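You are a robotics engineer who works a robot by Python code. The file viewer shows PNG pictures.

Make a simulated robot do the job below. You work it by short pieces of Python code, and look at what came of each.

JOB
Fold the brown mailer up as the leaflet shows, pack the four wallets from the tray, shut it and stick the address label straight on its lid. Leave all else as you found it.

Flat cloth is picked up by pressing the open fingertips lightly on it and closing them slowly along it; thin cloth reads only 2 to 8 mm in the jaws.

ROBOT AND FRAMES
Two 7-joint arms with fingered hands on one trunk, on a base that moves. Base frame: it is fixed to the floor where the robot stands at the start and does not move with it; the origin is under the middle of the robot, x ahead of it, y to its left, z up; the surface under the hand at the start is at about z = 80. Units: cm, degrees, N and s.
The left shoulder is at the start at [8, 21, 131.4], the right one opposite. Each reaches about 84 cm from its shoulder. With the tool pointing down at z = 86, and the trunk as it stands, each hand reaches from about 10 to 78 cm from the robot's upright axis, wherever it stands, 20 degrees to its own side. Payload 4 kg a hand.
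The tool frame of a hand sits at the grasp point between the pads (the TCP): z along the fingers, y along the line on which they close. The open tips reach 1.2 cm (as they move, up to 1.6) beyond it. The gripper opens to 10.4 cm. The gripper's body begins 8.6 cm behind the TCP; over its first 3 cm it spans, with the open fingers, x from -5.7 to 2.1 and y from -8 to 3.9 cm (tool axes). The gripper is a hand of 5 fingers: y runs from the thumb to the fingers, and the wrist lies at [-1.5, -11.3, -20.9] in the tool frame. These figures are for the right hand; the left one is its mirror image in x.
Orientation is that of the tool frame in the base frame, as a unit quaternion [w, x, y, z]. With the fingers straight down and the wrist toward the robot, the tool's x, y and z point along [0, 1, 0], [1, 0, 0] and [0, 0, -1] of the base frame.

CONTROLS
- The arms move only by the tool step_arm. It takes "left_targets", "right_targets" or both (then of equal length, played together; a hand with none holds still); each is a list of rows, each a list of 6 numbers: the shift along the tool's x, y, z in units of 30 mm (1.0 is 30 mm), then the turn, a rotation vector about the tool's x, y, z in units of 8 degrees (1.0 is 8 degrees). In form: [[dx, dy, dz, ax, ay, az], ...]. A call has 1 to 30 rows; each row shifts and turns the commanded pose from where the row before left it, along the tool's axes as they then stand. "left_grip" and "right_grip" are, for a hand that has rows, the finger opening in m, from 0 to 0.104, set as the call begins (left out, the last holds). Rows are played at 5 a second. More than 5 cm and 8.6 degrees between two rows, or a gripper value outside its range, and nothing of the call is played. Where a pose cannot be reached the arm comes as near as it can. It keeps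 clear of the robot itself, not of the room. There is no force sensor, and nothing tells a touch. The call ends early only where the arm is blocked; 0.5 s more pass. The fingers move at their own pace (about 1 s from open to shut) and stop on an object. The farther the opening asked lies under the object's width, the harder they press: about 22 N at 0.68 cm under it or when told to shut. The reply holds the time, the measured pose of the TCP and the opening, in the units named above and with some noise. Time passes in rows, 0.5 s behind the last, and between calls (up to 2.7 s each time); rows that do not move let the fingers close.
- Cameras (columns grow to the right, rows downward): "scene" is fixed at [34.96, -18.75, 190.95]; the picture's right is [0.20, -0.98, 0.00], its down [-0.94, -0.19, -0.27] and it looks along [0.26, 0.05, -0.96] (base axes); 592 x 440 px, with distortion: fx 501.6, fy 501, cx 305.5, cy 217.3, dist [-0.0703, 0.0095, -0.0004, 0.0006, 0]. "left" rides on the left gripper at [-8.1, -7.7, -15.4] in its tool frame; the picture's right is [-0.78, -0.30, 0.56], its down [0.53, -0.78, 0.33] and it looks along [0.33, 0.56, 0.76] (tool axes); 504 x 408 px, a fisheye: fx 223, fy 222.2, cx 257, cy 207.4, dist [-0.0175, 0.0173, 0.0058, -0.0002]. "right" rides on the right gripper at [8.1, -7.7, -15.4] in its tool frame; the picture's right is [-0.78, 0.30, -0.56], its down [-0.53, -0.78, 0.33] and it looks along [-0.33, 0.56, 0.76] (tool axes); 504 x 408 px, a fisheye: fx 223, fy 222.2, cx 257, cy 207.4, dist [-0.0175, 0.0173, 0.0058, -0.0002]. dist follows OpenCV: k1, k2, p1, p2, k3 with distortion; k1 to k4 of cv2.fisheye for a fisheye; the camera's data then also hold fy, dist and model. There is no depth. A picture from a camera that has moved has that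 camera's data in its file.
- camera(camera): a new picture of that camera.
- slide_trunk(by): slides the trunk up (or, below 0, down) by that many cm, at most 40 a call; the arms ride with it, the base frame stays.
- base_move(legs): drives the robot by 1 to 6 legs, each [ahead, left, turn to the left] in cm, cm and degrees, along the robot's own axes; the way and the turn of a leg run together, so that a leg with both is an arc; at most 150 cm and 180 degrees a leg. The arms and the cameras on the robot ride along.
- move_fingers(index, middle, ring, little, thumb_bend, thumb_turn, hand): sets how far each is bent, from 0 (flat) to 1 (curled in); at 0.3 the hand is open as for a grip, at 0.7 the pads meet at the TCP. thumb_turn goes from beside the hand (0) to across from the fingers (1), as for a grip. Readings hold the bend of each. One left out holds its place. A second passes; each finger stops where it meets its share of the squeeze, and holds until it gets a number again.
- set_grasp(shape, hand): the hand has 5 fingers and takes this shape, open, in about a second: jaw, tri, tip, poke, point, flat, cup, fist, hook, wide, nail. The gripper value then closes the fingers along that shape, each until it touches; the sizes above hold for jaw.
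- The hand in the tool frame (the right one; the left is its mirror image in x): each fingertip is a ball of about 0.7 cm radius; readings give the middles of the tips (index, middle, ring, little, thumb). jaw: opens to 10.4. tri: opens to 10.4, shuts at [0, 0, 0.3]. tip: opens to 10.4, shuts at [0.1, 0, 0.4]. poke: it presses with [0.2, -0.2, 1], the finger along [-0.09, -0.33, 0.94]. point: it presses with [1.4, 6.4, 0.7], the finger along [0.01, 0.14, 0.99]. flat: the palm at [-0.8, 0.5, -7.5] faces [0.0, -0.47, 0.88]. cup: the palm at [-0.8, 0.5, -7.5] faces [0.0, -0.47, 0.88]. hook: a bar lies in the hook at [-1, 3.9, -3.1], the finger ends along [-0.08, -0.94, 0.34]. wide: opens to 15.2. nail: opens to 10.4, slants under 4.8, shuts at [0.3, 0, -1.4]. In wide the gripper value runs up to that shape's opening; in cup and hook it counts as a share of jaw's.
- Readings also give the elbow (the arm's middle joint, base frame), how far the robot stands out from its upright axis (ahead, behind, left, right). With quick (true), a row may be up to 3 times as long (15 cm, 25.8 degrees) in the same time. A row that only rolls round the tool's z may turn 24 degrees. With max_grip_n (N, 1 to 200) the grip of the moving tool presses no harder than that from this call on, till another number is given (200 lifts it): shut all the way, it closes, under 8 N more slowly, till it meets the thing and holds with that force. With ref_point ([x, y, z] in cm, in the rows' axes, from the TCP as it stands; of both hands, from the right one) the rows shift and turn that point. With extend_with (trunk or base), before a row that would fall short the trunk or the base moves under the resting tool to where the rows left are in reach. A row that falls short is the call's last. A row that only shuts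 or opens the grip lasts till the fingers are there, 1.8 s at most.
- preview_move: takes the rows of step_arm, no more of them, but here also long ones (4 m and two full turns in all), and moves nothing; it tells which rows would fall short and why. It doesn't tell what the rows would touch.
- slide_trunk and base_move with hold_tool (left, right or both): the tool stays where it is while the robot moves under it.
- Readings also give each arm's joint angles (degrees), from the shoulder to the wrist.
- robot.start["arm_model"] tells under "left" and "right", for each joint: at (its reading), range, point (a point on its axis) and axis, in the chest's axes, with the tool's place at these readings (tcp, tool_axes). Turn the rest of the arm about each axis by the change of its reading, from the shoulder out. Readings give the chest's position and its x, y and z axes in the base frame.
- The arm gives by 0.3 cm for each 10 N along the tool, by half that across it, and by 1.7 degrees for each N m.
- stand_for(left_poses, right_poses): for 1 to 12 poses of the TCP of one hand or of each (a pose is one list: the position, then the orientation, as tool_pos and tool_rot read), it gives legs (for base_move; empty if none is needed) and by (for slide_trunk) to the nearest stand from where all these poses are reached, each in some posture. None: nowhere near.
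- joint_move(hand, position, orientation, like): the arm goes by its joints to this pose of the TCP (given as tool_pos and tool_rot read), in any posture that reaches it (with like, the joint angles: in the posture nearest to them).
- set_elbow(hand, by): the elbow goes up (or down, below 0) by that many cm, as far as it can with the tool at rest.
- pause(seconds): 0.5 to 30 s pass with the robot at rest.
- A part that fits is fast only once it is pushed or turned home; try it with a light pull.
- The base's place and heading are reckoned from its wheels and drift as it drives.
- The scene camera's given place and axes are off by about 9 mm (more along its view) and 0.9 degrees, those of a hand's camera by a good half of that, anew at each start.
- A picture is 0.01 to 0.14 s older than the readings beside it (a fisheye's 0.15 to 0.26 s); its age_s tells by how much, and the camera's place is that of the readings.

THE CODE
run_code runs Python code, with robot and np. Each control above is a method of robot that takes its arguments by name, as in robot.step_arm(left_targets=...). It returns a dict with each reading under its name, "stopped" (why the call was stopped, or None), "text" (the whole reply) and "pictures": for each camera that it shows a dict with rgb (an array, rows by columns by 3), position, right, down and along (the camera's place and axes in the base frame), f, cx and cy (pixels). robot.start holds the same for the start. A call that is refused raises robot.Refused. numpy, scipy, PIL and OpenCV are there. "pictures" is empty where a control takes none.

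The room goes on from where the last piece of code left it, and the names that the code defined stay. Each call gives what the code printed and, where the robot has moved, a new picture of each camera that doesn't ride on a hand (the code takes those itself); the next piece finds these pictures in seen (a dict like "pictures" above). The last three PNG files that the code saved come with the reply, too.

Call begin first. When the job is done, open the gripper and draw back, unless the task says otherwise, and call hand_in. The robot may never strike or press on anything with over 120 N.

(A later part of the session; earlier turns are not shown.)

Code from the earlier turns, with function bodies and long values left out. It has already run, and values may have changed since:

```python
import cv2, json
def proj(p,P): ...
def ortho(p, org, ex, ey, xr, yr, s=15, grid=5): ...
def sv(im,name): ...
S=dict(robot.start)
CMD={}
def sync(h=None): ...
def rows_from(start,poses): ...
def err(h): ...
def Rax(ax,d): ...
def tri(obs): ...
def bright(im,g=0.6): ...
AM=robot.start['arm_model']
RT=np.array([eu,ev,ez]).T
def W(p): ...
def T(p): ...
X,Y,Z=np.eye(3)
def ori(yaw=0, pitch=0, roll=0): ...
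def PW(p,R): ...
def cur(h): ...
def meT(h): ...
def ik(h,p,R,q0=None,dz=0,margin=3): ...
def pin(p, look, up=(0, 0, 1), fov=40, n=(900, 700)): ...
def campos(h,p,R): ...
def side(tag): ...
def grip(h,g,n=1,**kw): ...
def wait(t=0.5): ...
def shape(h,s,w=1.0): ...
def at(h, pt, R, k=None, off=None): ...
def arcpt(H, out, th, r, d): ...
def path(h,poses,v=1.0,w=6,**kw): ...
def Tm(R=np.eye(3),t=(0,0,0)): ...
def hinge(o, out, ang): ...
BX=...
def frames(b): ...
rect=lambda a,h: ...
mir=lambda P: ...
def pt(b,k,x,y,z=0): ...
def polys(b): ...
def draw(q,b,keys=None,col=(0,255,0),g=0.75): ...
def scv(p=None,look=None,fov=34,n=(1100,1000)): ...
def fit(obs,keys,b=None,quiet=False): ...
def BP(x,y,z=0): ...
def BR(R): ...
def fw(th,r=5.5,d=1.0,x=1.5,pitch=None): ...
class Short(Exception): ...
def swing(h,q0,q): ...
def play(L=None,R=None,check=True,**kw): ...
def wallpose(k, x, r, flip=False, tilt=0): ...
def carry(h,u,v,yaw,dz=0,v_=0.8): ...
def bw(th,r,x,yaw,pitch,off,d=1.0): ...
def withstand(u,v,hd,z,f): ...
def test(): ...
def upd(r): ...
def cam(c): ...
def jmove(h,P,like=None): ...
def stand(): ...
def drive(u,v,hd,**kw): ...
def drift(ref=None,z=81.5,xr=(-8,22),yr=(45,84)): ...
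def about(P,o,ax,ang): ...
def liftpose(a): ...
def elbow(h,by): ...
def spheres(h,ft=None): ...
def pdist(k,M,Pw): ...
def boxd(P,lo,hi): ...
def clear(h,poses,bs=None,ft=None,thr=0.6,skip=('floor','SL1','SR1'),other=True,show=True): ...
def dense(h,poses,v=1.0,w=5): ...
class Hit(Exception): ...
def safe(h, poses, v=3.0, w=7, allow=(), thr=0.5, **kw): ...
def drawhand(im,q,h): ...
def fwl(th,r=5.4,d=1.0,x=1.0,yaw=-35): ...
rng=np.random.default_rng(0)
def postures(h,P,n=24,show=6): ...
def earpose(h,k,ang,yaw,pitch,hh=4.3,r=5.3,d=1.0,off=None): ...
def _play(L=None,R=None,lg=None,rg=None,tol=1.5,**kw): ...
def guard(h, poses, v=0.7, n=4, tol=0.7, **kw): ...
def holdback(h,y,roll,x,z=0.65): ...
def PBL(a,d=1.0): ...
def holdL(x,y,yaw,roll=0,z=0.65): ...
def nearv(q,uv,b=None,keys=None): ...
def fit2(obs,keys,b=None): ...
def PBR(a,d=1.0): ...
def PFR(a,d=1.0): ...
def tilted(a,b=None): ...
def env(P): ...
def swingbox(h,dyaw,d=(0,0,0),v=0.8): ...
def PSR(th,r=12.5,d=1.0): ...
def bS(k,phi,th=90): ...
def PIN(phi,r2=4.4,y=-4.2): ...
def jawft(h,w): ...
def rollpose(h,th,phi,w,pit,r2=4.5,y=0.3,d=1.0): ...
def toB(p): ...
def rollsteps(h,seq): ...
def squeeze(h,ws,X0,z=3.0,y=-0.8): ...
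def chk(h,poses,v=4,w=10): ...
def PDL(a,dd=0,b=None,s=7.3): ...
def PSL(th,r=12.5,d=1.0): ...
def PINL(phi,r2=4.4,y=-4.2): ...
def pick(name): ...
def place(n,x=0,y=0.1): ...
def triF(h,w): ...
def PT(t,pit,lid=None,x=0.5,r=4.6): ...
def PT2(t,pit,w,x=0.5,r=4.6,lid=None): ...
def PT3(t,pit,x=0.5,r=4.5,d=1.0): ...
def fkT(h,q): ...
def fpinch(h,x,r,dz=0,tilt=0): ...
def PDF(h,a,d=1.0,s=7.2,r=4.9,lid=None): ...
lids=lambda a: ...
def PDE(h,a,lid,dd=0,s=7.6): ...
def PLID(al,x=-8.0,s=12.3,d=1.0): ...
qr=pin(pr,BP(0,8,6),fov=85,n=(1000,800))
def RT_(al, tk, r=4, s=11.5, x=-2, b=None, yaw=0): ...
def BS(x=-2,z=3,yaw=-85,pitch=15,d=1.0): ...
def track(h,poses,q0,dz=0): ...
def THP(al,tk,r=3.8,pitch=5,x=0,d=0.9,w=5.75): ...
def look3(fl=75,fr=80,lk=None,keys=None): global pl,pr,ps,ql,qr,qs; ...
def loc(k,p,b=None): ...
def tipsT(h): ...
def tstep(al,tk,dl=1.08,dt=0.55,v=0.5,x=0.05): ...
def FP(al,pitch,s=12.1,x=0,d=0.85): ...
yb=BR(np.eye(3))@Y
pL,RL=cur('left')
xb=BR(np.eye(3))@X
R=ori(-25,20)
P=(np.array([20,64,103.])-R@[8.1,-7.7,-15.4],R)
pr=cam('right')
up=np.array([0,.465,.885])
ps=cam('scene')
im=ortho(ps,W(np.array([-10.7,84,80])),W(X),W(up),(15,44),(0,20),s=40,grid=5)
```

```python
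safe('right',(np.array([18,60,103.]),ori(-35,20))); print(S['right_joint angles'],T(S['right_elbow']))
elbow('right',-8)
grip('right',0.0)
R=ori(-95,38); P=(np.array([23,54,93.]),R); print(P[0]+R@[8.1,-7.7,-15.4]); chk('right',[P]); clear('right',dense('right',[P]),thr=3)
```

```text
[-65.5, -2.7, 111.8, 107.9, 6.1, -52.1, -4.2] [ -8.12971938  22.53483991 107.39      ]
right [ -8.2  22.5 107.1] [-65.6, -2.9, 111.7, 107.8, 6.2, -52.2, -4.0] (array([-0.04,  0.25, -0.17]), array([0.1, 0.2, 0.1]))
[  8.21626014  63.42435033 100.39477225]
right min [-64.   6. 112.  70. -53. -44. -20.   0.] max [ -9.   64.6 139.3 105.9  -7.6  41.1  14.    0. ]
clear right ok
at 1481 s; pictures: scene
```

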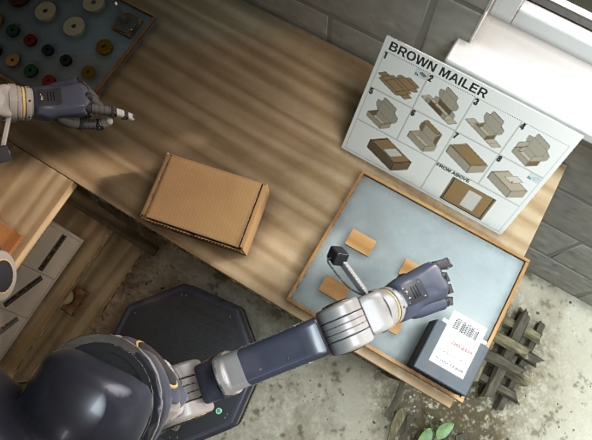

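```python
qa=np.array(S['right_joint angles'],float); P=cur('right'); q2,e_,pts=ik('right',*P,q0=[30,0,16,108,6,-52,-4]); print(q2.round(0),e_,pts[3]); swing('right',qa,q2)
jmove('right',P,like=q2); print(T(S['right_elbow']))
```

```text
[ 31.   2.  17. 107.   6. -52.  -8.] 0.00010245492451438827 [ -9.44874914  23.76579705 107.30787436]
[ 18.  60. 103.] [  4.  54. 115.] [ -8.  23. 107.] [  9.  44. 119.]
[ 17.  59. 103.] [  4.  54. 115.] [ -9.  22. 107.] [  9.  44. 119.]
[ 17.  59. 102.] [  4.  54. 114.] [ -9.  22. 107.] [  9.  44. 118.]
[ 17.  59. 102.] [  4.  54. 114.] [ -9.  22. 107.] [  8.  44. 118.]
[ 17.  59. 102.] [  4.  54. 114.] [-10.  23. 107.] [  8.  44. 118.]
[ 17.  60. 102.] [  4.  54. 114.] [-10.  23. 107.] [  8.  44. 118.]
[ 17.  60. 102.] [  4.  54. 114.] [-10.  23. 107.] [  9.  44. 118.]
[ 18.  60. 103.] [  4.  54. 115.] [-10.  24. 107.] [  9.  44. 119.]
[ 18.  60. 103.] [  4.  54. 115.] [ -9.  24. 107.] [  9.  45. 119.]
right [28.2, 1.5, 20.3, 107.6, 6.3, -52.7, -7.7] (array([-0.03,  0.02,  0.04]), array([ 0.2,  0.1, -0.1]))
[ -9.61883154  23.80961237 107.55      ]
at 1486 s; pictures: scene
```

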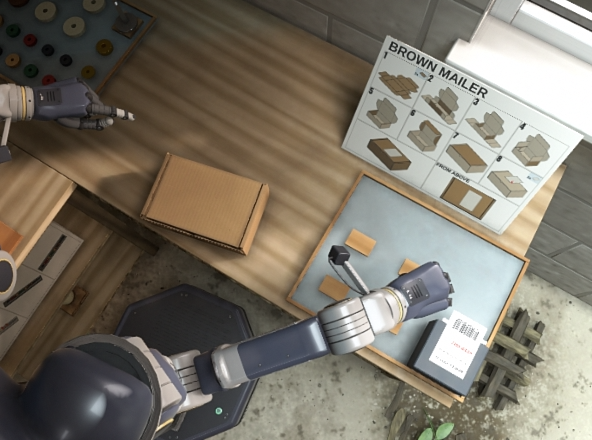

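```python
LV=[]
for P in [(np.array([30,53,96.]),ori(-65,5)),(np.array([21,53,89.]),ori(-70,35))]:
    chk('right',[P]); safe('right',P,thr=2); wait(0.6); p=cam('right'); LV.append(pin(p,[31,57,87.5],fov=50,n=(1000,800))); print(T(p['position']),S['right_joint angles'])
sv(LV[0]['rgb'],'a.png'); sv(LV[1]['rgb'],'b.png')
ps=cam('scene'); qs2=pin(ps,[31,56,87],up=(0,1,0),fov=14,n=(900,900)); sv(qs2['rgb'],'c.png')
```

```text
right min [ 30.   4.  22.  87. -13. -60.  -3.   0.] max [ 36.3  16.4  27.9 103.5   1.7 -54.1   8.2   0. ]
[ 19.26184781  56.99993163 109.95117941] [38.7, 16.0, 24.9, 87.5, -13.0, -60.4, 8.9]
right min [ 22.  -9.   9.  79. -83. -49.  23.   0.] max [ 33.9   6.2  22.2  90.  -19.7 -37.1 100.1   0. ]
would hit right {('disp', np.str_('mid2')): (1.6, 8), ('disp', np.str_('ring2')): (1.6, 9), ('disp', np.str_('idx2')): (1.9, 8)}
Traceback (most recent call last):
  File "code211", line 3, in <module>
    chk('right',[P]); safe('right',P,thr=2); wait(0.6); p=cam('right'); LV.append(pin(p,[31,57,87.5],fov=50,n=(1000,800))); print(T(p['position']),S['right_joint angles'])
                      ~~~~^^^^^^^^^^^^^^^^^
  File "code75", line 59, in safe
    if bad: print('would hit',h,bad); raise Hit()
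                                      ^^^^^^^^^^^
Hit
at 1491 s; pictures: scene
```

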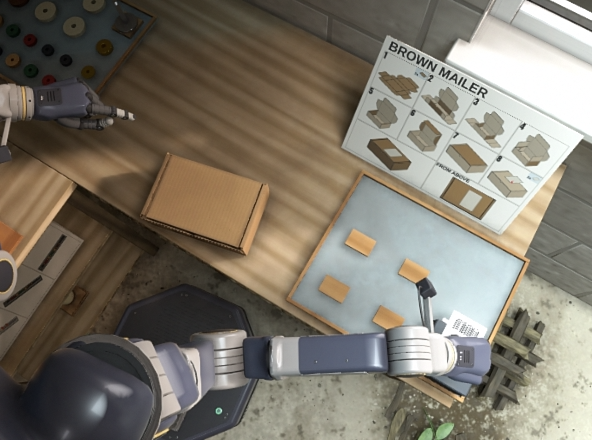

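```python
way=[(np.array([19,54,96.]),ori(-70,25)),(np.array([19,54,88.5]),ori(-75,32))]
chk('right',way); safe('right',way,thr=2); wait(0.6); p=cam('right'); LV.append(pin(p,[31,57,87.5],fov=50,n=(1000,800))); print(T(p['position']),S['right_joint angles'])
sv(LV[0]['rgb'],'a.png'); sv(LV[1]['rgb'],'b.png')
ps=cam('scene'); qs2=pin(ps,[31,56,87],up=(0,1,0),fov=14,n=(900,900)); sv(qs2['rgb'],'c.png')
```

```text
right min [ 20.  -8.   5.  78. -76. -54.  24.   0.] max [ 32.5   5.9  21.   98.8 -20.7 -51.   97.3   0. ]
[ 3.61819198 58.32860486 97.28931894] [17.5, -6.5, 6.9, 78.7, -75.8, -53.9, 97.2]
at 1497 s; pictures: scene, a.png, b.png, c.png
```

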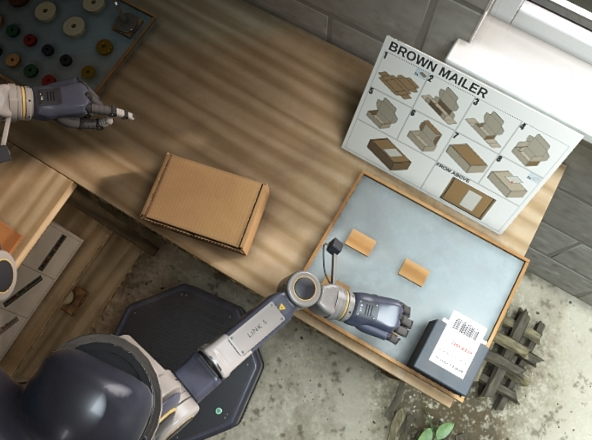

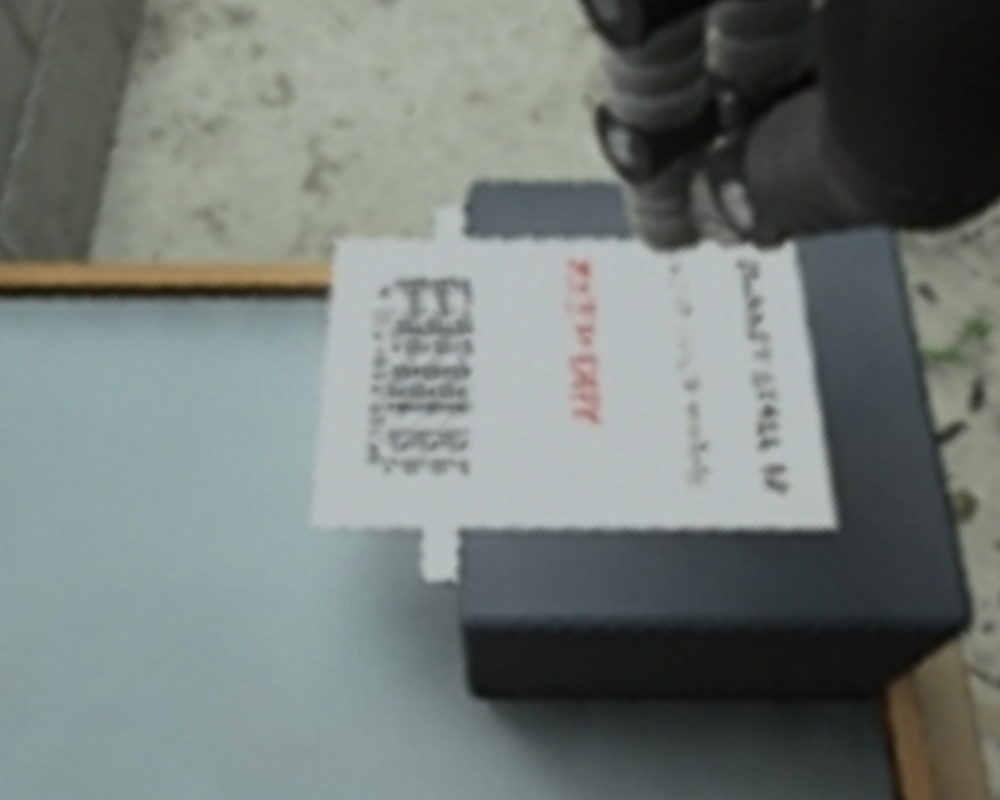

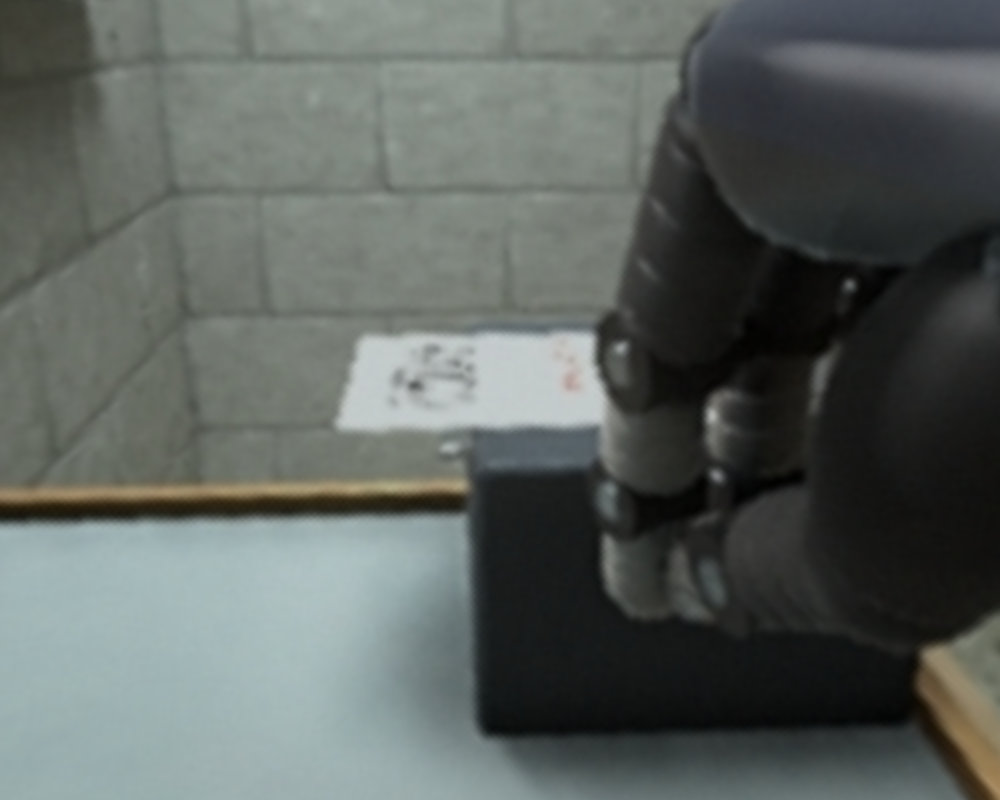

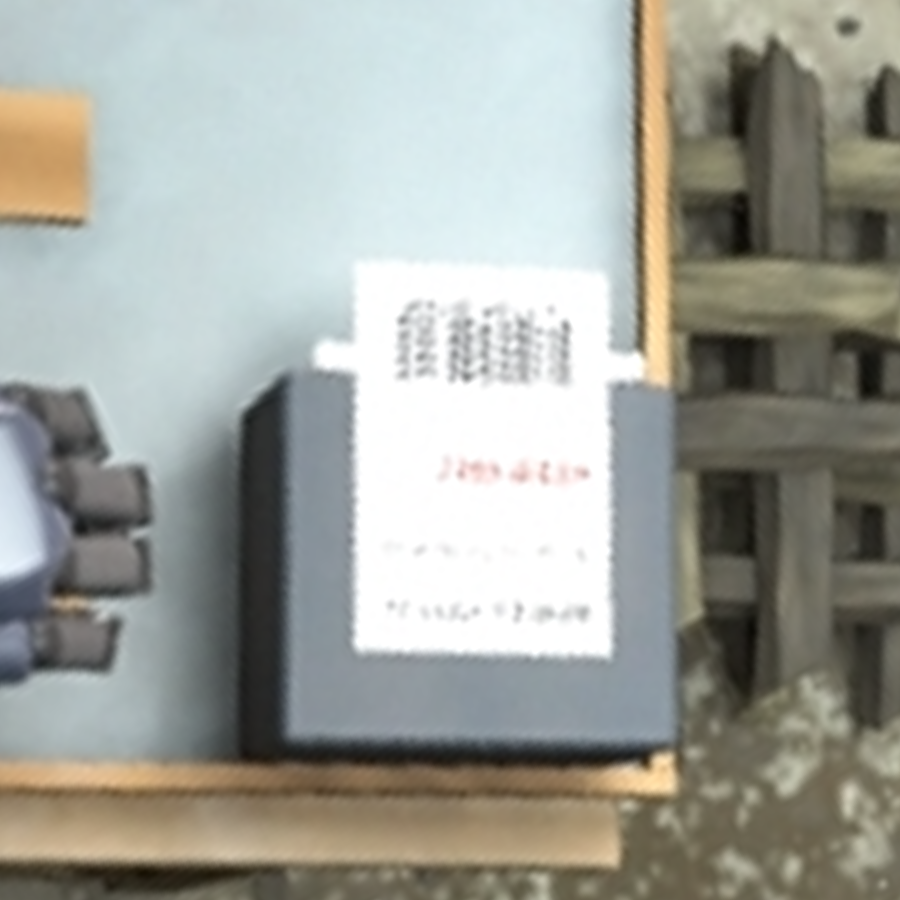

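```python
A,B=LV
for n,obs in dict(farL=[(A,(313,527)),(B,(336,428)),(qs2,(355,262))],farR=[(A,(335,240)),(B,(358,335)),(qs2,(608,271))],nearL=[(A,(838,528)),(qs2,(354,651))],nearR=[(A,(796,241)),(qs2,(612,659))],rollL=[(A,(440,580)),(B,(452,452)),(qs2,(315,352))],blkFL=[(A,(463,625)),(B,(471,474)),(qs2,(287,370))],blkNL=[(A,(970,620)),(qs2,(284,742))],blkBot=[(A,(472,697)),(B,(481,735))]).items():
    X_,r=tri(obs); print(n,T(X_).round(2),r, (T(tri(obs[:2])[0]).round(2) if len(obs)>2 else ''))
```

```text
farL [27.77 61.16 88.  ] [0.16, 0.07, 0.2] [27.59 61.06 88.08]
farR [35.46 61.23 88.04] [0.21, 0.1, 0.22] [35.12 61.11 88.2 ]
nearL [27.71 49.76 88.17] [0.18, 0.18] 
nearR [35.54 49.66 87.83] [0.21, 0.21] 
rollL [26.61 58.41 87.83] [0.17, 0.08, 0.24] [26.47 58.3  87.87]
blkFL [25.76 57.92 87.63] [0.24, 0.02, 0.25] [25.54 57.85 87.71]
blkNL [25.75 47.15 87.88] [0.15, 0.15] 
blkBot [25.53 57.74 80.78] [0.01, 0.01]
at 1497 s; pictures: none, as the robot has not moved
```

```python
def PU(hd,tilt=0,roll=0):
    R=ori(hd+180,-(90-tilt)); return R@Rax(Z,roll)
print(PU(-90).round(2))
rg=np.array(AM['right']['range'])
def sols(h,P,dz,n=30):
    out=[]; c=T(S['chest position'])
    for i in range(n):
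        q0=rg[:,0]+(rg[:,1]-rg[:,0])*rng.uniform(0.1,0.9,7); q0[:4]=[30,5,15,80]+rng.normal(0,15,4)
        q,e_,pts=ik(h,*P,q0=q0,dz=dz)
        if e_<0.1: out.append((np.minimum(q-rg[:,0],rg[:,1]-q).min(),q,pts[3]))
    out.sort(key=lambda o:-o[0]); return out
for dz in (0,-10):
  for nm,P in (('pick',(np.array([29,60.1,88.]),PU(-90))),('mid',(np.array([0,68,100.]),PU(0,10))),('place',(BP(4.7,-4.7,10),PU(90+11,20)))):
    o=sols('right',P,dz); print(dz,nm,len(o))
    seen_=set()
    for m_,q,e_ in o:
        key=(np.sign(q[4]),np.sign(q[5]),np.sign(q[6]))
        if key in seen_: continue
        seen_.add(key); print('   ',round(m_),q.round(0),e_.round(0))
```

```text
[[-0. -0.  1.]
 [-1.  0. -0.]
 [ 0. -1. -0.]]
0 pick 30
    35 [ 41.  29. -24.  37. -47. -61. -79.] [ -0.  35. 110.]
    35 [ 19.  30.  29.  37. 103.  51.  95.] [ -7.  38. 110.]
0 mid 16
    23 [  84.   62. -122.  103.   12.  -42. -115.] [ 18.  29. 124.]
    11 [ 39.  -3. -16. 103.  12. -59. 161.] [-10.  21. 107.]
0 place 26
    33 [  74.   39. -111.   86. -109.   63.  -77.] [ 10.  30. 115.]
    21 [ 26.   1. -20.  86.  33. -94.  79.] [ -8.  23. 107.]
    17 [-42.  63. 130.  86. -47. -85.  17.] [-30.  41. 125.]
    16 [ -52.   51.  119.   86.  148.   94. -152.] [-30.  35. 119.]
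-10 pick 29
    60 [  -1.   33.   58.   62.  -77.  -53. -111.] [-12.  40. 102.]
    60 [-6. 39. 73. 62. 93. 46. 68.] [-14.  42. 104.]
-10 mid 28
    18 [ -89.  -47.   84.  115.   27.  -65. -149.] [ 14.  25. 107.]
    9 [ -8.   8.  32. 115.   9. -81. 163.] [-10.  26.  97.]
    8 [  92.   36.  -90.  115. -156.   70.   20.] [  9.  24. 103.]
    3 [-42.  65. 106. 115. 161.  75. -77.] [-30.  41. 115.]
-10 place 25
    35 [  68.   60. -112.  102.  -95.   59.  -61.] [ 16.  36. 113.]
    6 [  24.    5.  -18.  102.   36. -109.   91.] [-8. 25. 97.]
at 1497 s; pictures: none, as the robot has not moved
```

```python
safe('right',[(np.array([17,56,98.]),ori(-65,28)),(np.array([18,58,111.]),ori(-55,40))])
upd(robot.slide_trunk(by=-5,hold_tool='left')); sync('right'); print(cur('right')[0],S['right_joint angles'],S['chest position'])
shape('right','tip'); 
for g in (0.03,0.012,0.0):
    grip('right',g); wait(1.5); print(g,S['right_grip_width'],S['right_fingertips'],S['right_bend'])
for hd in (-90,-100,-110):
    q,e_,pts=ik('right',np.array([29.2,60.1,88.]),PU(hd),q0=[30,30,0,50,-55,-60,-90]); print(hd,q.round(0),round(e_,2),pts[3].round(0))
pr=cam('right'); sv(pin(pr,cur('right')[0],fov=50)['rgb'],'a.png')
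```

```text
[ 18.10712477  57.97104928 105.93      ] [18.6, -8.1, 12.5, 117.3, -44.8, -45.1, 44.8] [22.653325974294212, 22.145331183721638, 132.26]
0.03 2.84 [[0.02, 2.16, 0.5], [-0.95, -0.39, -4.68], [-2.51, -0.71, -5.55], [-3.61, -0.75, -6.22], [0.0, -2.28, 0.25]] [0.58, 0.93, 0.95, 0.96, 0.58, 1.0]
0.012 1.12 [[0.09, 1.31, 0.38], [-0.95, -0.39, -4.68], [-2.51, -0.71, -5.55], [-3.61, -0.75, -6.22], [0.05, -1.4, 0.31]] [0.65, 0.93, 0.95, 0.96, 0.65, 1.0]
0.0 0.02 [[0.46, -0.75, 0.0], [-0.91, -0.28, -5.6], [-2.51, -0.51, -6.36], [-3.72, -0.58, -6.76], [-0.68, 0.4, -0.06]] [0.74, 0.99, 1.0, 1.0, 0.7, 1.0]
-90 [ 31.  26.   0.  51. -55. -63. -94.] 0.0 [ -4.  35. 104.]
-100 [ 30.  34.   1.  39. -57. -69. -84.] 0.0 [ -3.  38. 106.]
-110 [ 29.  45.   1.  21. -57. -74. -72.] 0.0 [ -1.  43. 110.]
at 1514 s; pictures: scene, a.png
```

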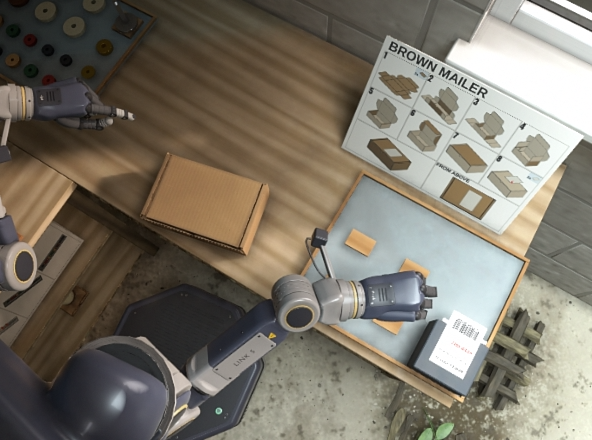

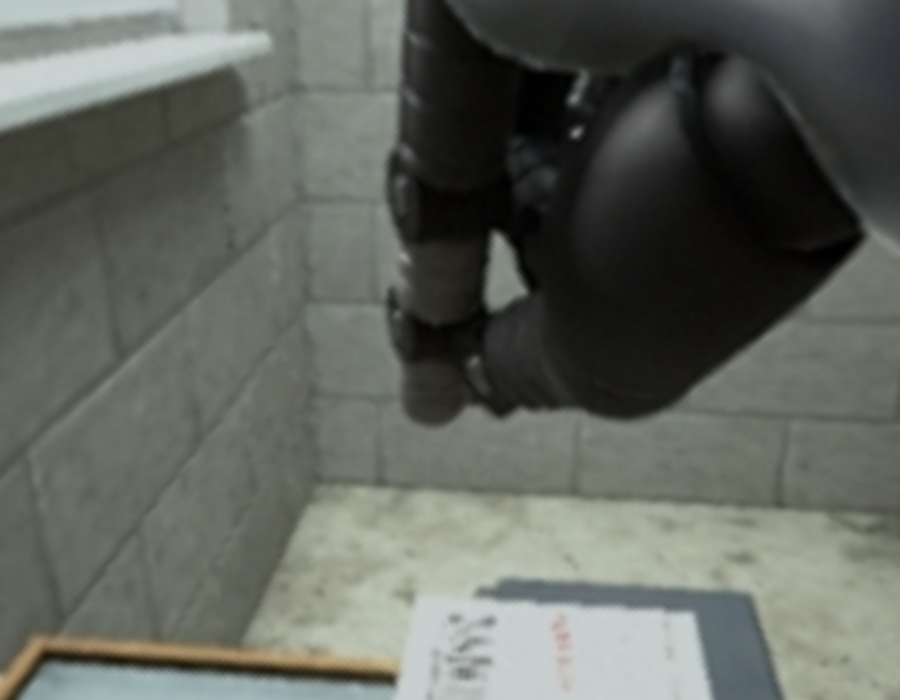

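```python
def ft(): return np.array(S['right_fingertips'])[[0,1,4]].tolist(),S['right_grip_width'],S['right_bend']
for sh_,N in (('tip',3),('tip',7),('tri',5),('tri',200),('jaw',5),('jaw',200)):
    shape('right',sh_,0.5); grip('right',0.015,max_grip_n=N); wait(1.2); grip('right',0.0); a=ft(); wait(2); print(sh_,N,a[0],'\n    ',ft())
```

```text
tip 3 [[0.23, 0.56, 0.43], [-0.89, -0.34, -5.03], [-0.03, -0.55, 0.36]] 
     ([[0.23, 0.56, 0.43], [-0.94, -0.22, -5.3], [-0.03, -0.55, 0.36]], 0.01, [0.68, 0.97, 0.99, 0.99, 0.7, 1.0])
tip 7 [[0.21, 0.63, 0.42], [-0.87, -0.49, -4.86], [-0.01, -0.52, 0.27]] 
     ([[0.08, 0.56, 0.36], [-0.87, -0.27, -5.78], [0.03, -0.35, 0.3]], 0.01, [0.68, 1.0, 1.0, 1.0, 0.7, 1.0])
tri 5 [[0.87, 0.27, 0.35], [-0.77, 0.43, 0.34], [-0.01, -0.49, 0.17]] 
     ([[0.87, 0.27, 0.35], [-0.95, 0.43, 0.34], [-0.01, -0.41, 0.27]], 0.03, [0.7, 0.71, 1.0, 1.0, 0.7, 1.0])
tri 200 [[0.75, 0.4, 0.46], [-0.9, 0.53, 0.37], [-0.04, -0.59, 0.25]] 
     ([[0.95, 0.44, 0.42], [-0.99, -0.1, 0.19], [0.1, 0.28, 0.0]], 0.0, [0.7, 0.72, 1.0, 1.0, 0.7, 1.0])
jaw 5 [[0.59, 0.47, 0.37], [-1.03, 0.33, 0.34], [-0.01, -0.64, 0.32]] 
     ([[0.59, 0.47, 0.37], [-1.07, 0.26, 0.27], [0.01, -0.56, 0.26]], 0.0, [0.7, 0.71, 0.71, 0.71, 0.7, 1.0])
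jaw 200 [[0.74, 0.13, 0.44], [-1.08, 0.27, 0.31], [-0.16, -0.34, 0.2]] 
     ([[0.54, 0.03, 0.24], [-1.12, 0.53, 0.46], [-0.26, 0.39, 0.0]], 0.0, [0.72, 0.7, 0.71, 0.71, 0.7, 1.0])
at 1562 s; pictures: scene
```

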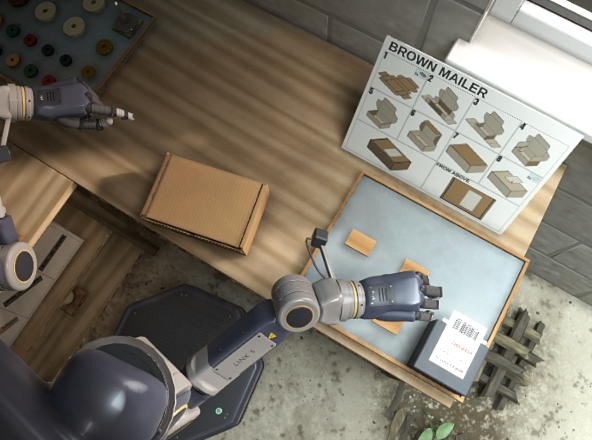

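```python
shape('right','tip',0.5); grip('right',0.03,max_grip_n=6); wait(1)
qa=np.array(S['right_joint angles'],float); Pt=(np.array([22,62,103.]),PU(-80,10)); q2,e_,pts=ik('right',*Pt,q0=[30,20,0,70,-55,-60,-95]); print(qa,q2.round(0),e_)
Ps=[fkT('right',qa+(q2-qa)*t) for t in np.linspace(0,1,25)][1:]; swing('right',qa,q2); clear('right',Ps,thr=6)
L=[PW(*p) for p in dense('right',Ps,3,7)]; print(len(L)); print(robot.preview_move(right_targets=rows_from(CMD['right'],L[:30]))['text'][:300])
```

```text
[ 18.6  -8.1  12.5 117.2 -44.9 -45.1  44.8] [  25.   25.    0.   88.  -37.  -89. -126.] 0.000700817556916888
[ 18.  58. 106.] [  1.  55. 113.] [-10.  18. 103.] [  1.  44. 115.]
[ 19.  57. 104.] [  1.  56. 109.] [-10.  21. 102.] [  1.  46. 114.]
[ 20.  57. 102.] [  1.  56. 106.] [ -9.  23. 102.] [  1.  48. 114.]
[ 20.  57. 101.] [  2.  55. 104.] [ -9.  25. 102.] [  2.  50. 115.]
[ 21.  57. 101.] [  2.  53. 103.] [ -8.  27. 102.] [  2.  52. 115.]
[ 21.  58. 101.] [  4.  51. 104.] [ -7.  29. 103.] [  2.  54. 115.]
[ 22.  59. 102.] [  5.  50. 106.] [ -7.  31. 103.] [  3.  56. 116.]
[ 22.  60. 103.] [  7.  50. 110.] [ -6.  33. 104.] [  3.  58. 117.]
[ 22.  62. 103.] [ 10.  52. 113.] [ -5.  35. 104.] [  3.  60. 118.]
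clear right ok
42
every row is in reach
right fingertips at the last pose, as now bent (base frame): [[50.2, -40.3, 100.0], [51.6, -36.1, 103.7], [52.8, -36.1, 105.0], [53.8, -36.1, 105.9], [47.6, -39.7, 103.6]]
at 1568 s; pictures: scene
```

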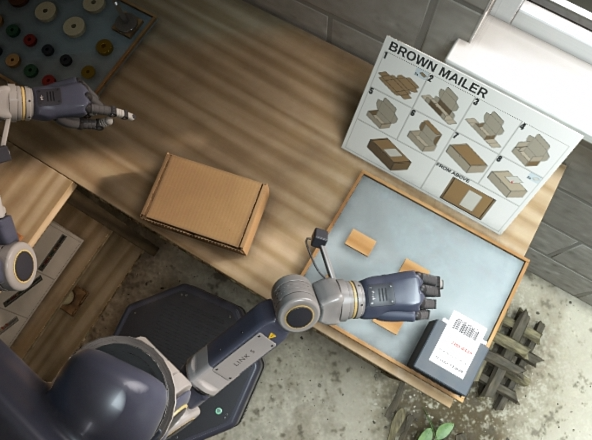

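```python
play(R=L); print(S['right_joint angles'],err('right'))
HD=-100; Rp=PU(HD); zt=Rp[:,2]; PK=np.array([29.2,60.1,88.05])-Rp@[0.05,0,0.38]
way=[(PK-zt*7+[0,0,4],PU(HD,3)),(PK-zt*7,Rp)]; chk('right',way+[(PK,Rp)])
safe('right',way,v=1.5,thr=1); wait(0.7); print(S['right_joint angles'],err('right'),S['right_fingertips'])
LAB=np.array([[27.65,61.1,88.05],[35.3,61.15,88.05],[35.35,49.7,88.05],[27.7,49.72,88.05]])
def drawP(q,P,im=None,col=(0,255,0),closed=True):
    im=q['rgb'].copy() if im is None else im
    for i in range(len(P)-(0 if closed else 1)):
        a,c=P[i],P[(i+1)%len(P)]
        for uv in proj(q,(a+(c-a)*np.linspace(0,1,max(2,int(np.linalg.norm(c-a)/0.4)))[:,None])@RT.T):
            if abs(uv).max()<5000: cv2.circle(im,(int(round(uv[0])),int(round(uv[1]))),1,col,-1)
    return im
def drawT(q,h,im,col=(255,0,0)):
    for t in tipsT(h)[[0,4]]:
        uv=proj(q,W(t)[None])[0]; r=0.7*q['f']/np.linalg.norm(W(t)-q['position']); cv2.circle(im,(int(uv[0]),int(uv[1])),int(r),col,1)
    return im
def lookL(lk=(29,57,88),fov=55):
    global ps,pr,qs2,qr
    ps=cam('scene'); pr=cam('right'); qs2=pin(ps,lk,up=(0,1,0),fov=14,n=(900,900)); qr=pin(pr,lk,fov=fov,n=(1000,800))
    sv(drawT(qs2,'right',drawP(qs2,LAB)),'a.png'); sv(drawT(qr,'right',drawP(qr,LAB)),'b.png')
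lookL((27,57,88))
```

```text
[22.6, 24.6, 4.0, 88.7, -37.9, -88.5, -127.3] (array([-0.03, -0.13, -0.1 ]), array([ 0.1, -0. ,  0.2]))
right min [  20.   25.    1.   39.  -57.  -86. -115.    0.] max [ 28.9  33.6   3.3  79.1 -43.3 -69.6 -79.3   0. ]
would hit right {('tray', np.str_('idx2')): (1.0, 14), ('tray', np.str_('idx1')): (0.9, 14)}
Traceback (most recent call last):
  File "code218", line 4, in <module>
    safe('right',way,v=1.5,thr=1); wait(0.7); print(S['right_joint angles'],err('right'),S['right_fingertips'])
    ~~~~^^^^^^^^^^^^^^^^^^^^^^^^^
  File "code75", line 59, in safe
    if bad: print('would hit',h,bad); raise Hit()
                                      ^^^^^^^^^^^
Hit
at 1577 s; pictures: scene
```

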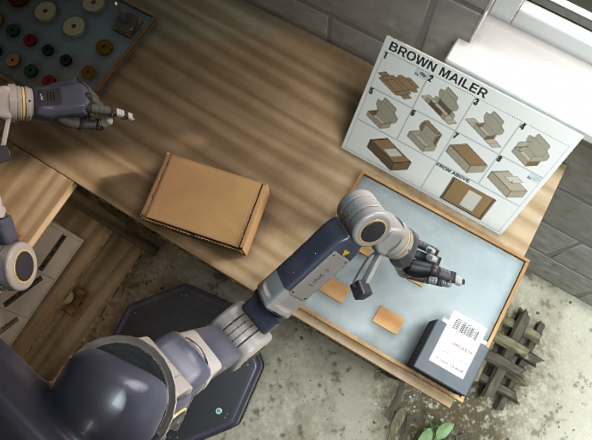

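```python
way=[(PK-zt*5+[0,0,5],PU(HD,3)),(PK-zt*5,Rp)]
safe('right',way,v=1.2,thr=0.5,allow=('disp',)); wait(0.7); print(S['right_joint angles'],err('right'),S['right_fingertips'])
LAB=np.array([[27.65,61.1,88.05],[35.3,61.15,88.05],[35.35,49.7,88.05],[27.7,49.72,88.05]])
def drawP(q,P,im=None,col=(0,255,0),closed=True):
    im=q['rgb'].copy() if im is None else im
    for i in range(len(P)-(0 if closed else 1)):
        a,c=P[i],P[(i+1)%len(P)]
        for uv in proj(q,(a+(c-a)*np.linspace(0,1,max(2,int(np.linalg.norm(c-a)/0.4)))[:,None])@RT.T):
            if abs(uv).max()<5000: cv2.circle(im,(int(round(uv[0])),int(round(uv[1]))),1,col,-1)
    return im
def drawT(q,h,im,col=(255,0,0)):
    for t in tipsT(h)[[0,4]]:
        uv=proj(q,W(t)[None])[0]; r=0.7*q['f']/np.linalg.norm(W(t)-q['position']); cv2.circle(im,(int(uv[0]),int(uv[1])),int(r),col,1)
    return im
def lookL(lk=(29,57,88),fov=55):
    global ps,pr,qs2,qr
    ps=cam('scene'); pr=cam('right'); qs2=pin(ps,lk,up=(0,1,0),fov=14,n=(900,900)); qr=pin(pr,lk,fov=fov,n=(1000,800))
    sv(drawT(qs2,'right',drawP(qs2,LAB)),'a.png'); sv(drawT(qr,'right',drawP(qr,LAB)),'b.png')
lookL((27,57,88))
```

```text
[22.4, 31.2, 1.8, 43.1, -56.0, -75.3, -81.2] (array([ 0.13, -0.12, -0.15]), array([ 0.1,  0.1, -0.1])) [[0.06, 2.19, 0.44], [-0.95, -0.39, -4.68], [-2.49, -0.7, -5.46], [-3.77, -0.77, -6.07], [0.02, -2.31, 0.34]]
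at 1581 s; pictures: scene, a.png, b.png
```

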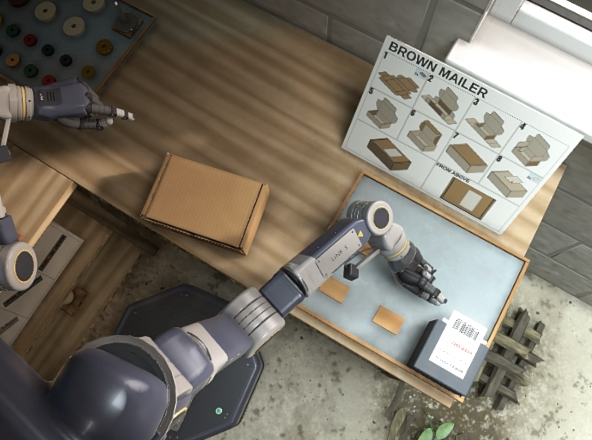

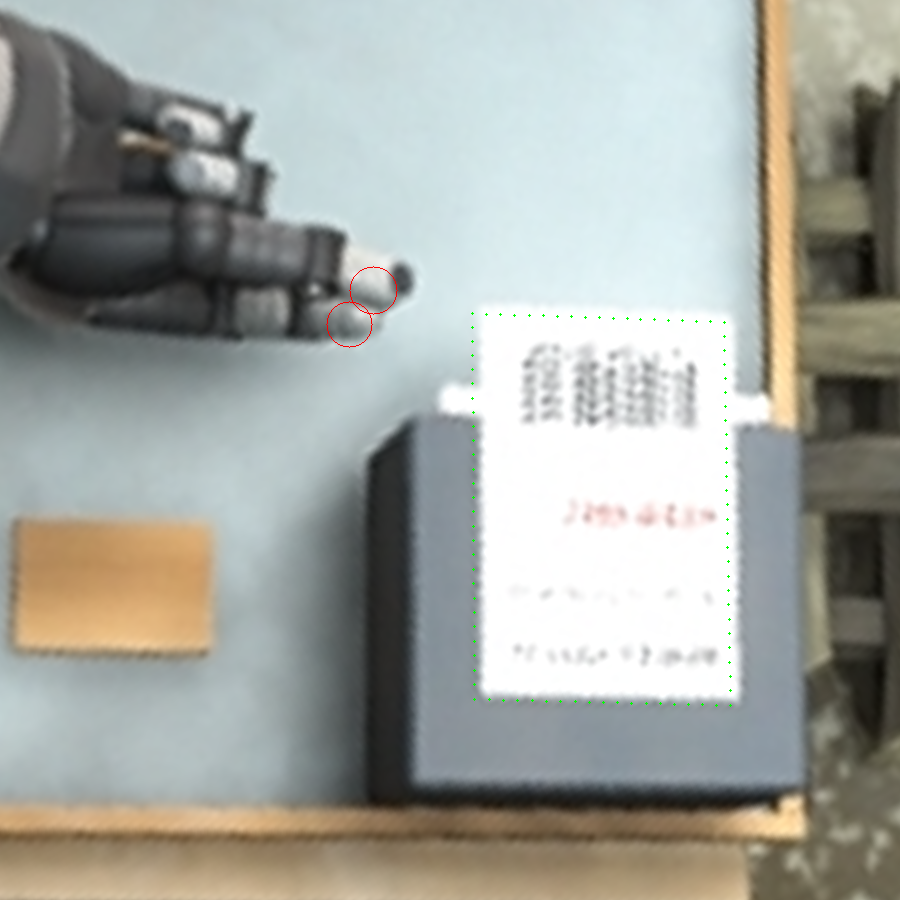

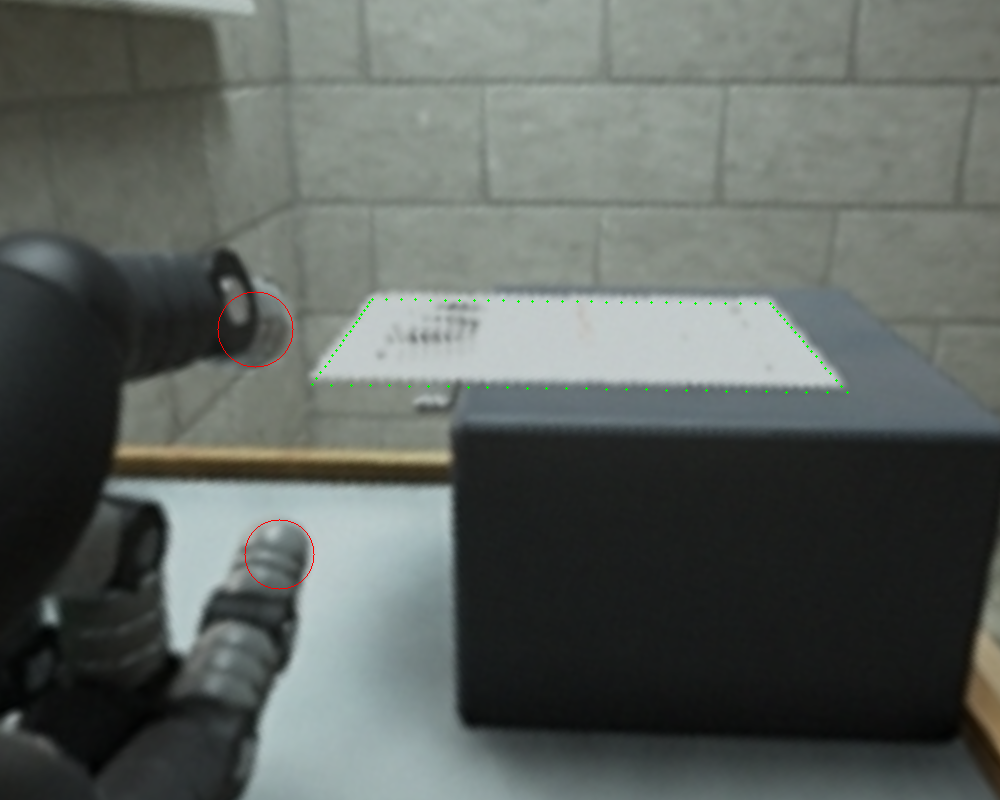

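```python
LAB[:,2]=88.12
PK=np.array([29.4,59.95,88.1])-Rp@[0.05,0,0.38]
guard('right',[(PK,Rp)],v=0.6,tol=0.5); grip('right',0.009); wait(1.5); print(err('right'),S['right_fingertips'],tipsT('right')[[0,4]].round(2)); lookL((30,58,88),45)
```

```text
(array([ 0.1 , -0.17, -0.17]), array([-0. ,  0. ,  0.3])) [[0.18, 1.15, 0.41], [-0.9, -0.44, -4.68], [-2.51, -0.72, -5.62], [-3.68, -0.77, -6.15], [0.06, -1.33, 0.29]] [[29.54 59.97 86.78]
 [29.44 60.11 89.26]]
at 1587 s; pictures: scene, a.png, b.png
```

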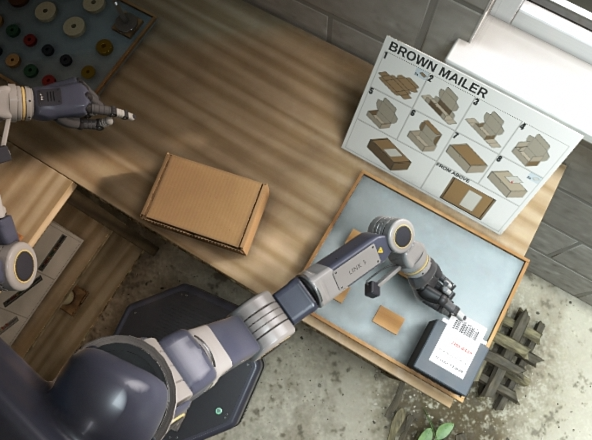

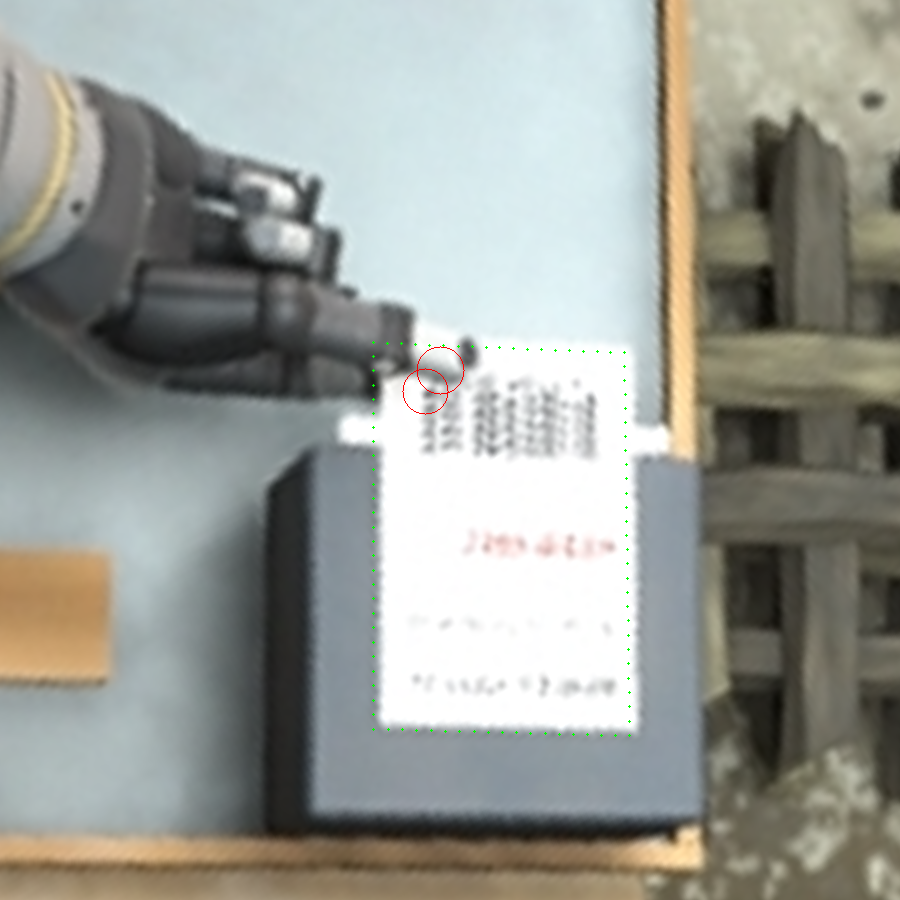

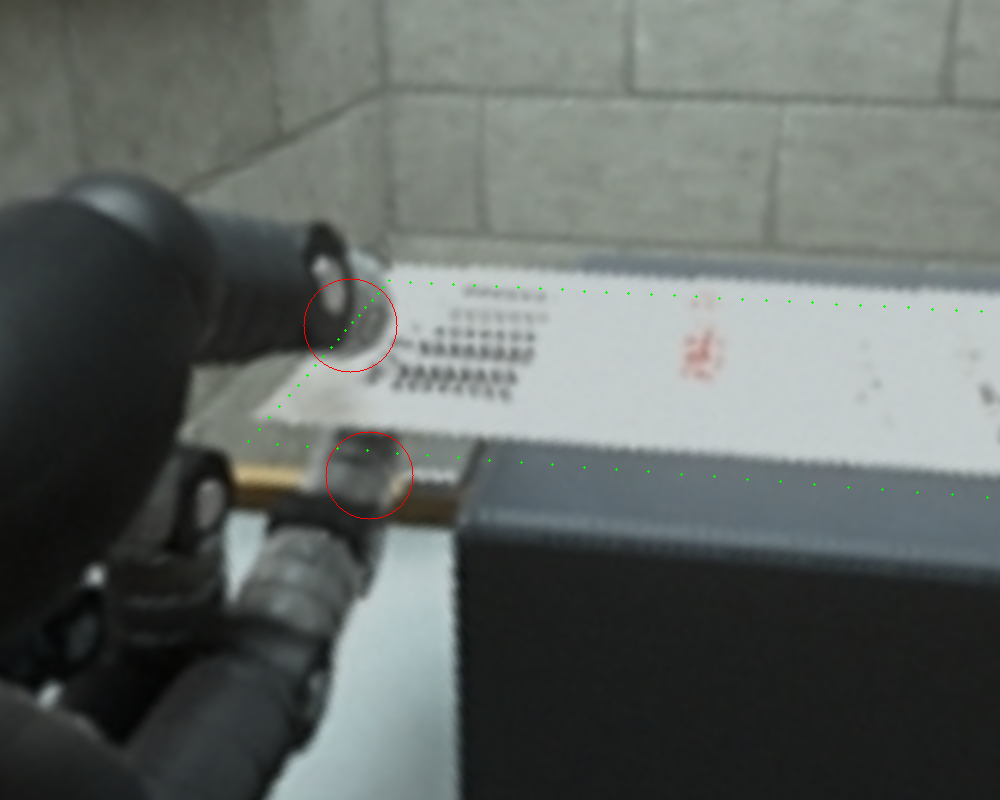

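```python
PK=PK+[0,-0.3,0.18]; path('right',[(PK,Rp)],v=0.2); wait(0.5)
grip('right',0.0,max_grip_n=6); wait(2); print(err('right'),S['right_grip_width'],S['right_fingertips'],tipsT('right')[[0,4]].round(2)); lookL((30,57,88),55)
```

```text
(array([ 0.14, -0.15, -0.16]), array([-0. ,  0. ,  0.3])) 0.0 [[0.21, 0.32, 0.44], [-0.94, -0.2, -5.88], [-2.53, -0.35, -6.68], [-3.7, -0.61, -7.09], [-0.07, -0.61, 0.29]] [[29.53 59.66 87.8 ]
 [29.43 59.96 88.73]]
at 1591 s; pictures: scene, a.png, b.png
```

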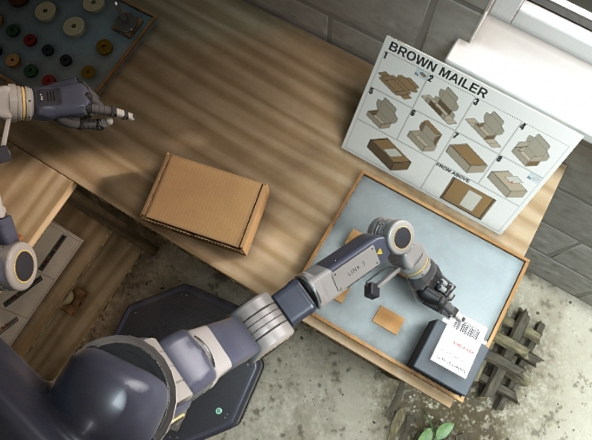

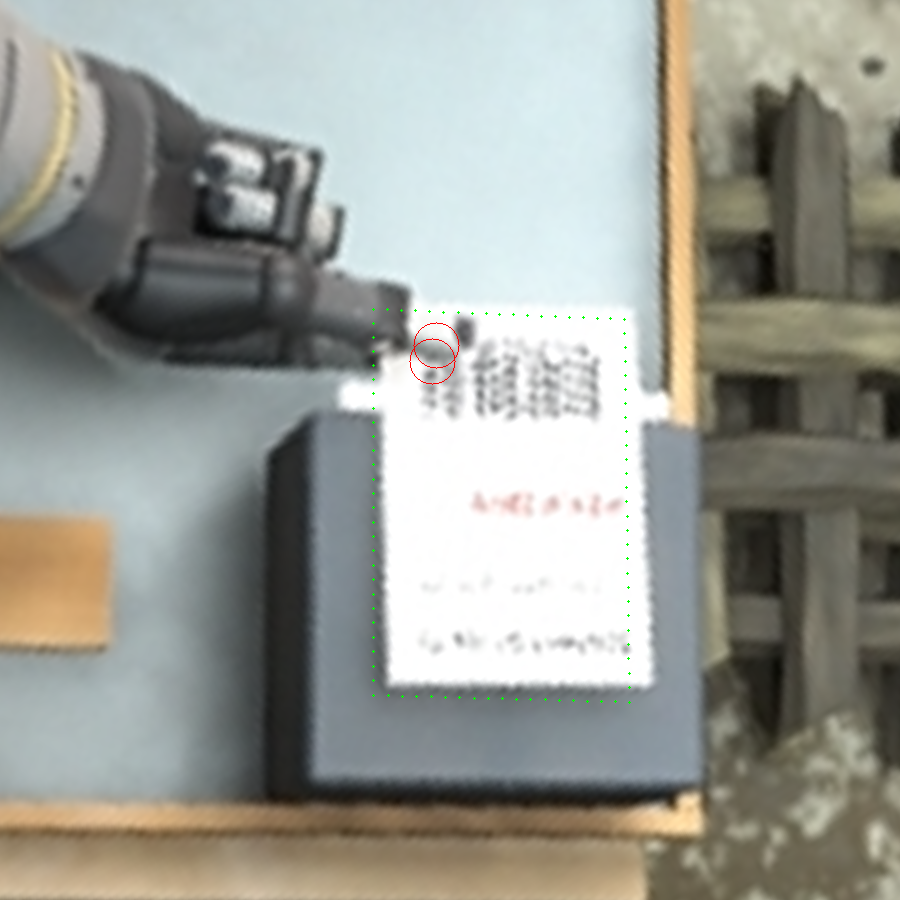

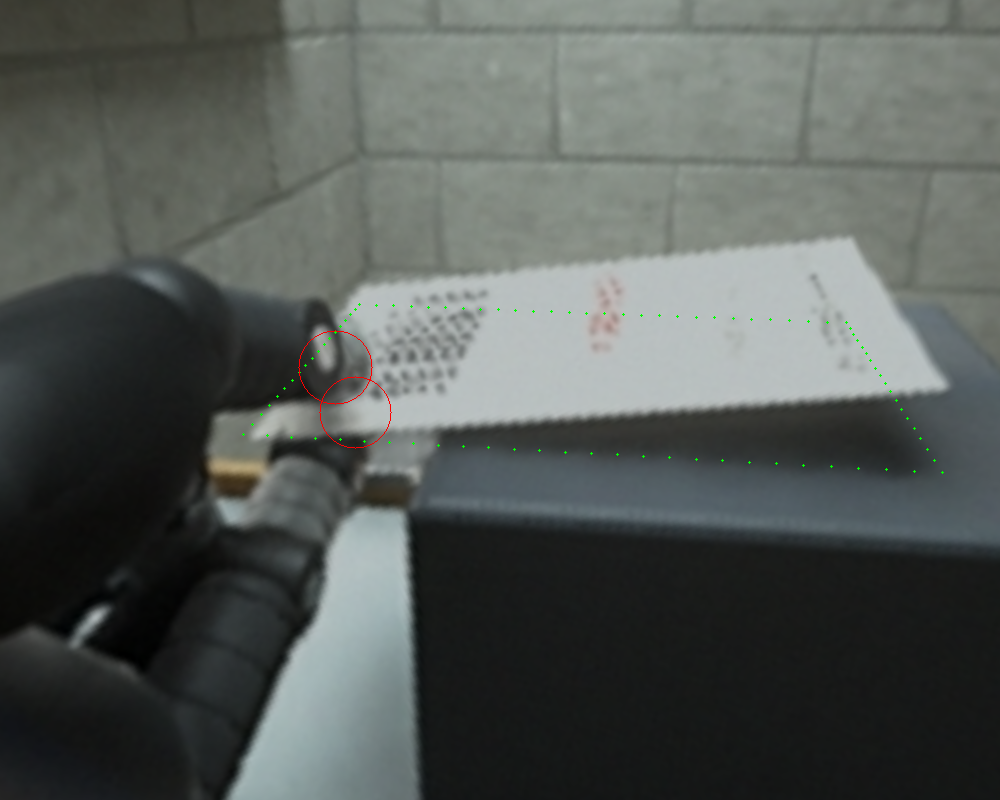

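```python
path('right',[(PK+[0,0,1.2],Rp)],v=0.3)
ims=[]
for i in range(3):
    p=cam('right'); pp,RR=meT('right'); q=pin(p,cur('right')[0]+Rp@[4,0,2],fov=55,n=(1000,800)); ims.append(q['rgb'][150:550]); print(S['t'],np.array(S['right_fingertips'])[[0,4]].tolist()); 
    if i<2: wait(4)
sv(np.vstack(ims),'c.png')
```

```text
1592.5 [[0.21, 0.32, 0.44], [-0.07, -0.61, 0.29]]
1596.5 [[0.21, 0.32, 0.44], [0.14, -0.71, 0.4]]
1600.5 [[0.21, 0.32, 0.44], [0.14, -0.71, 0.4]]
at 1600 s; pictures: scene, c.png
```

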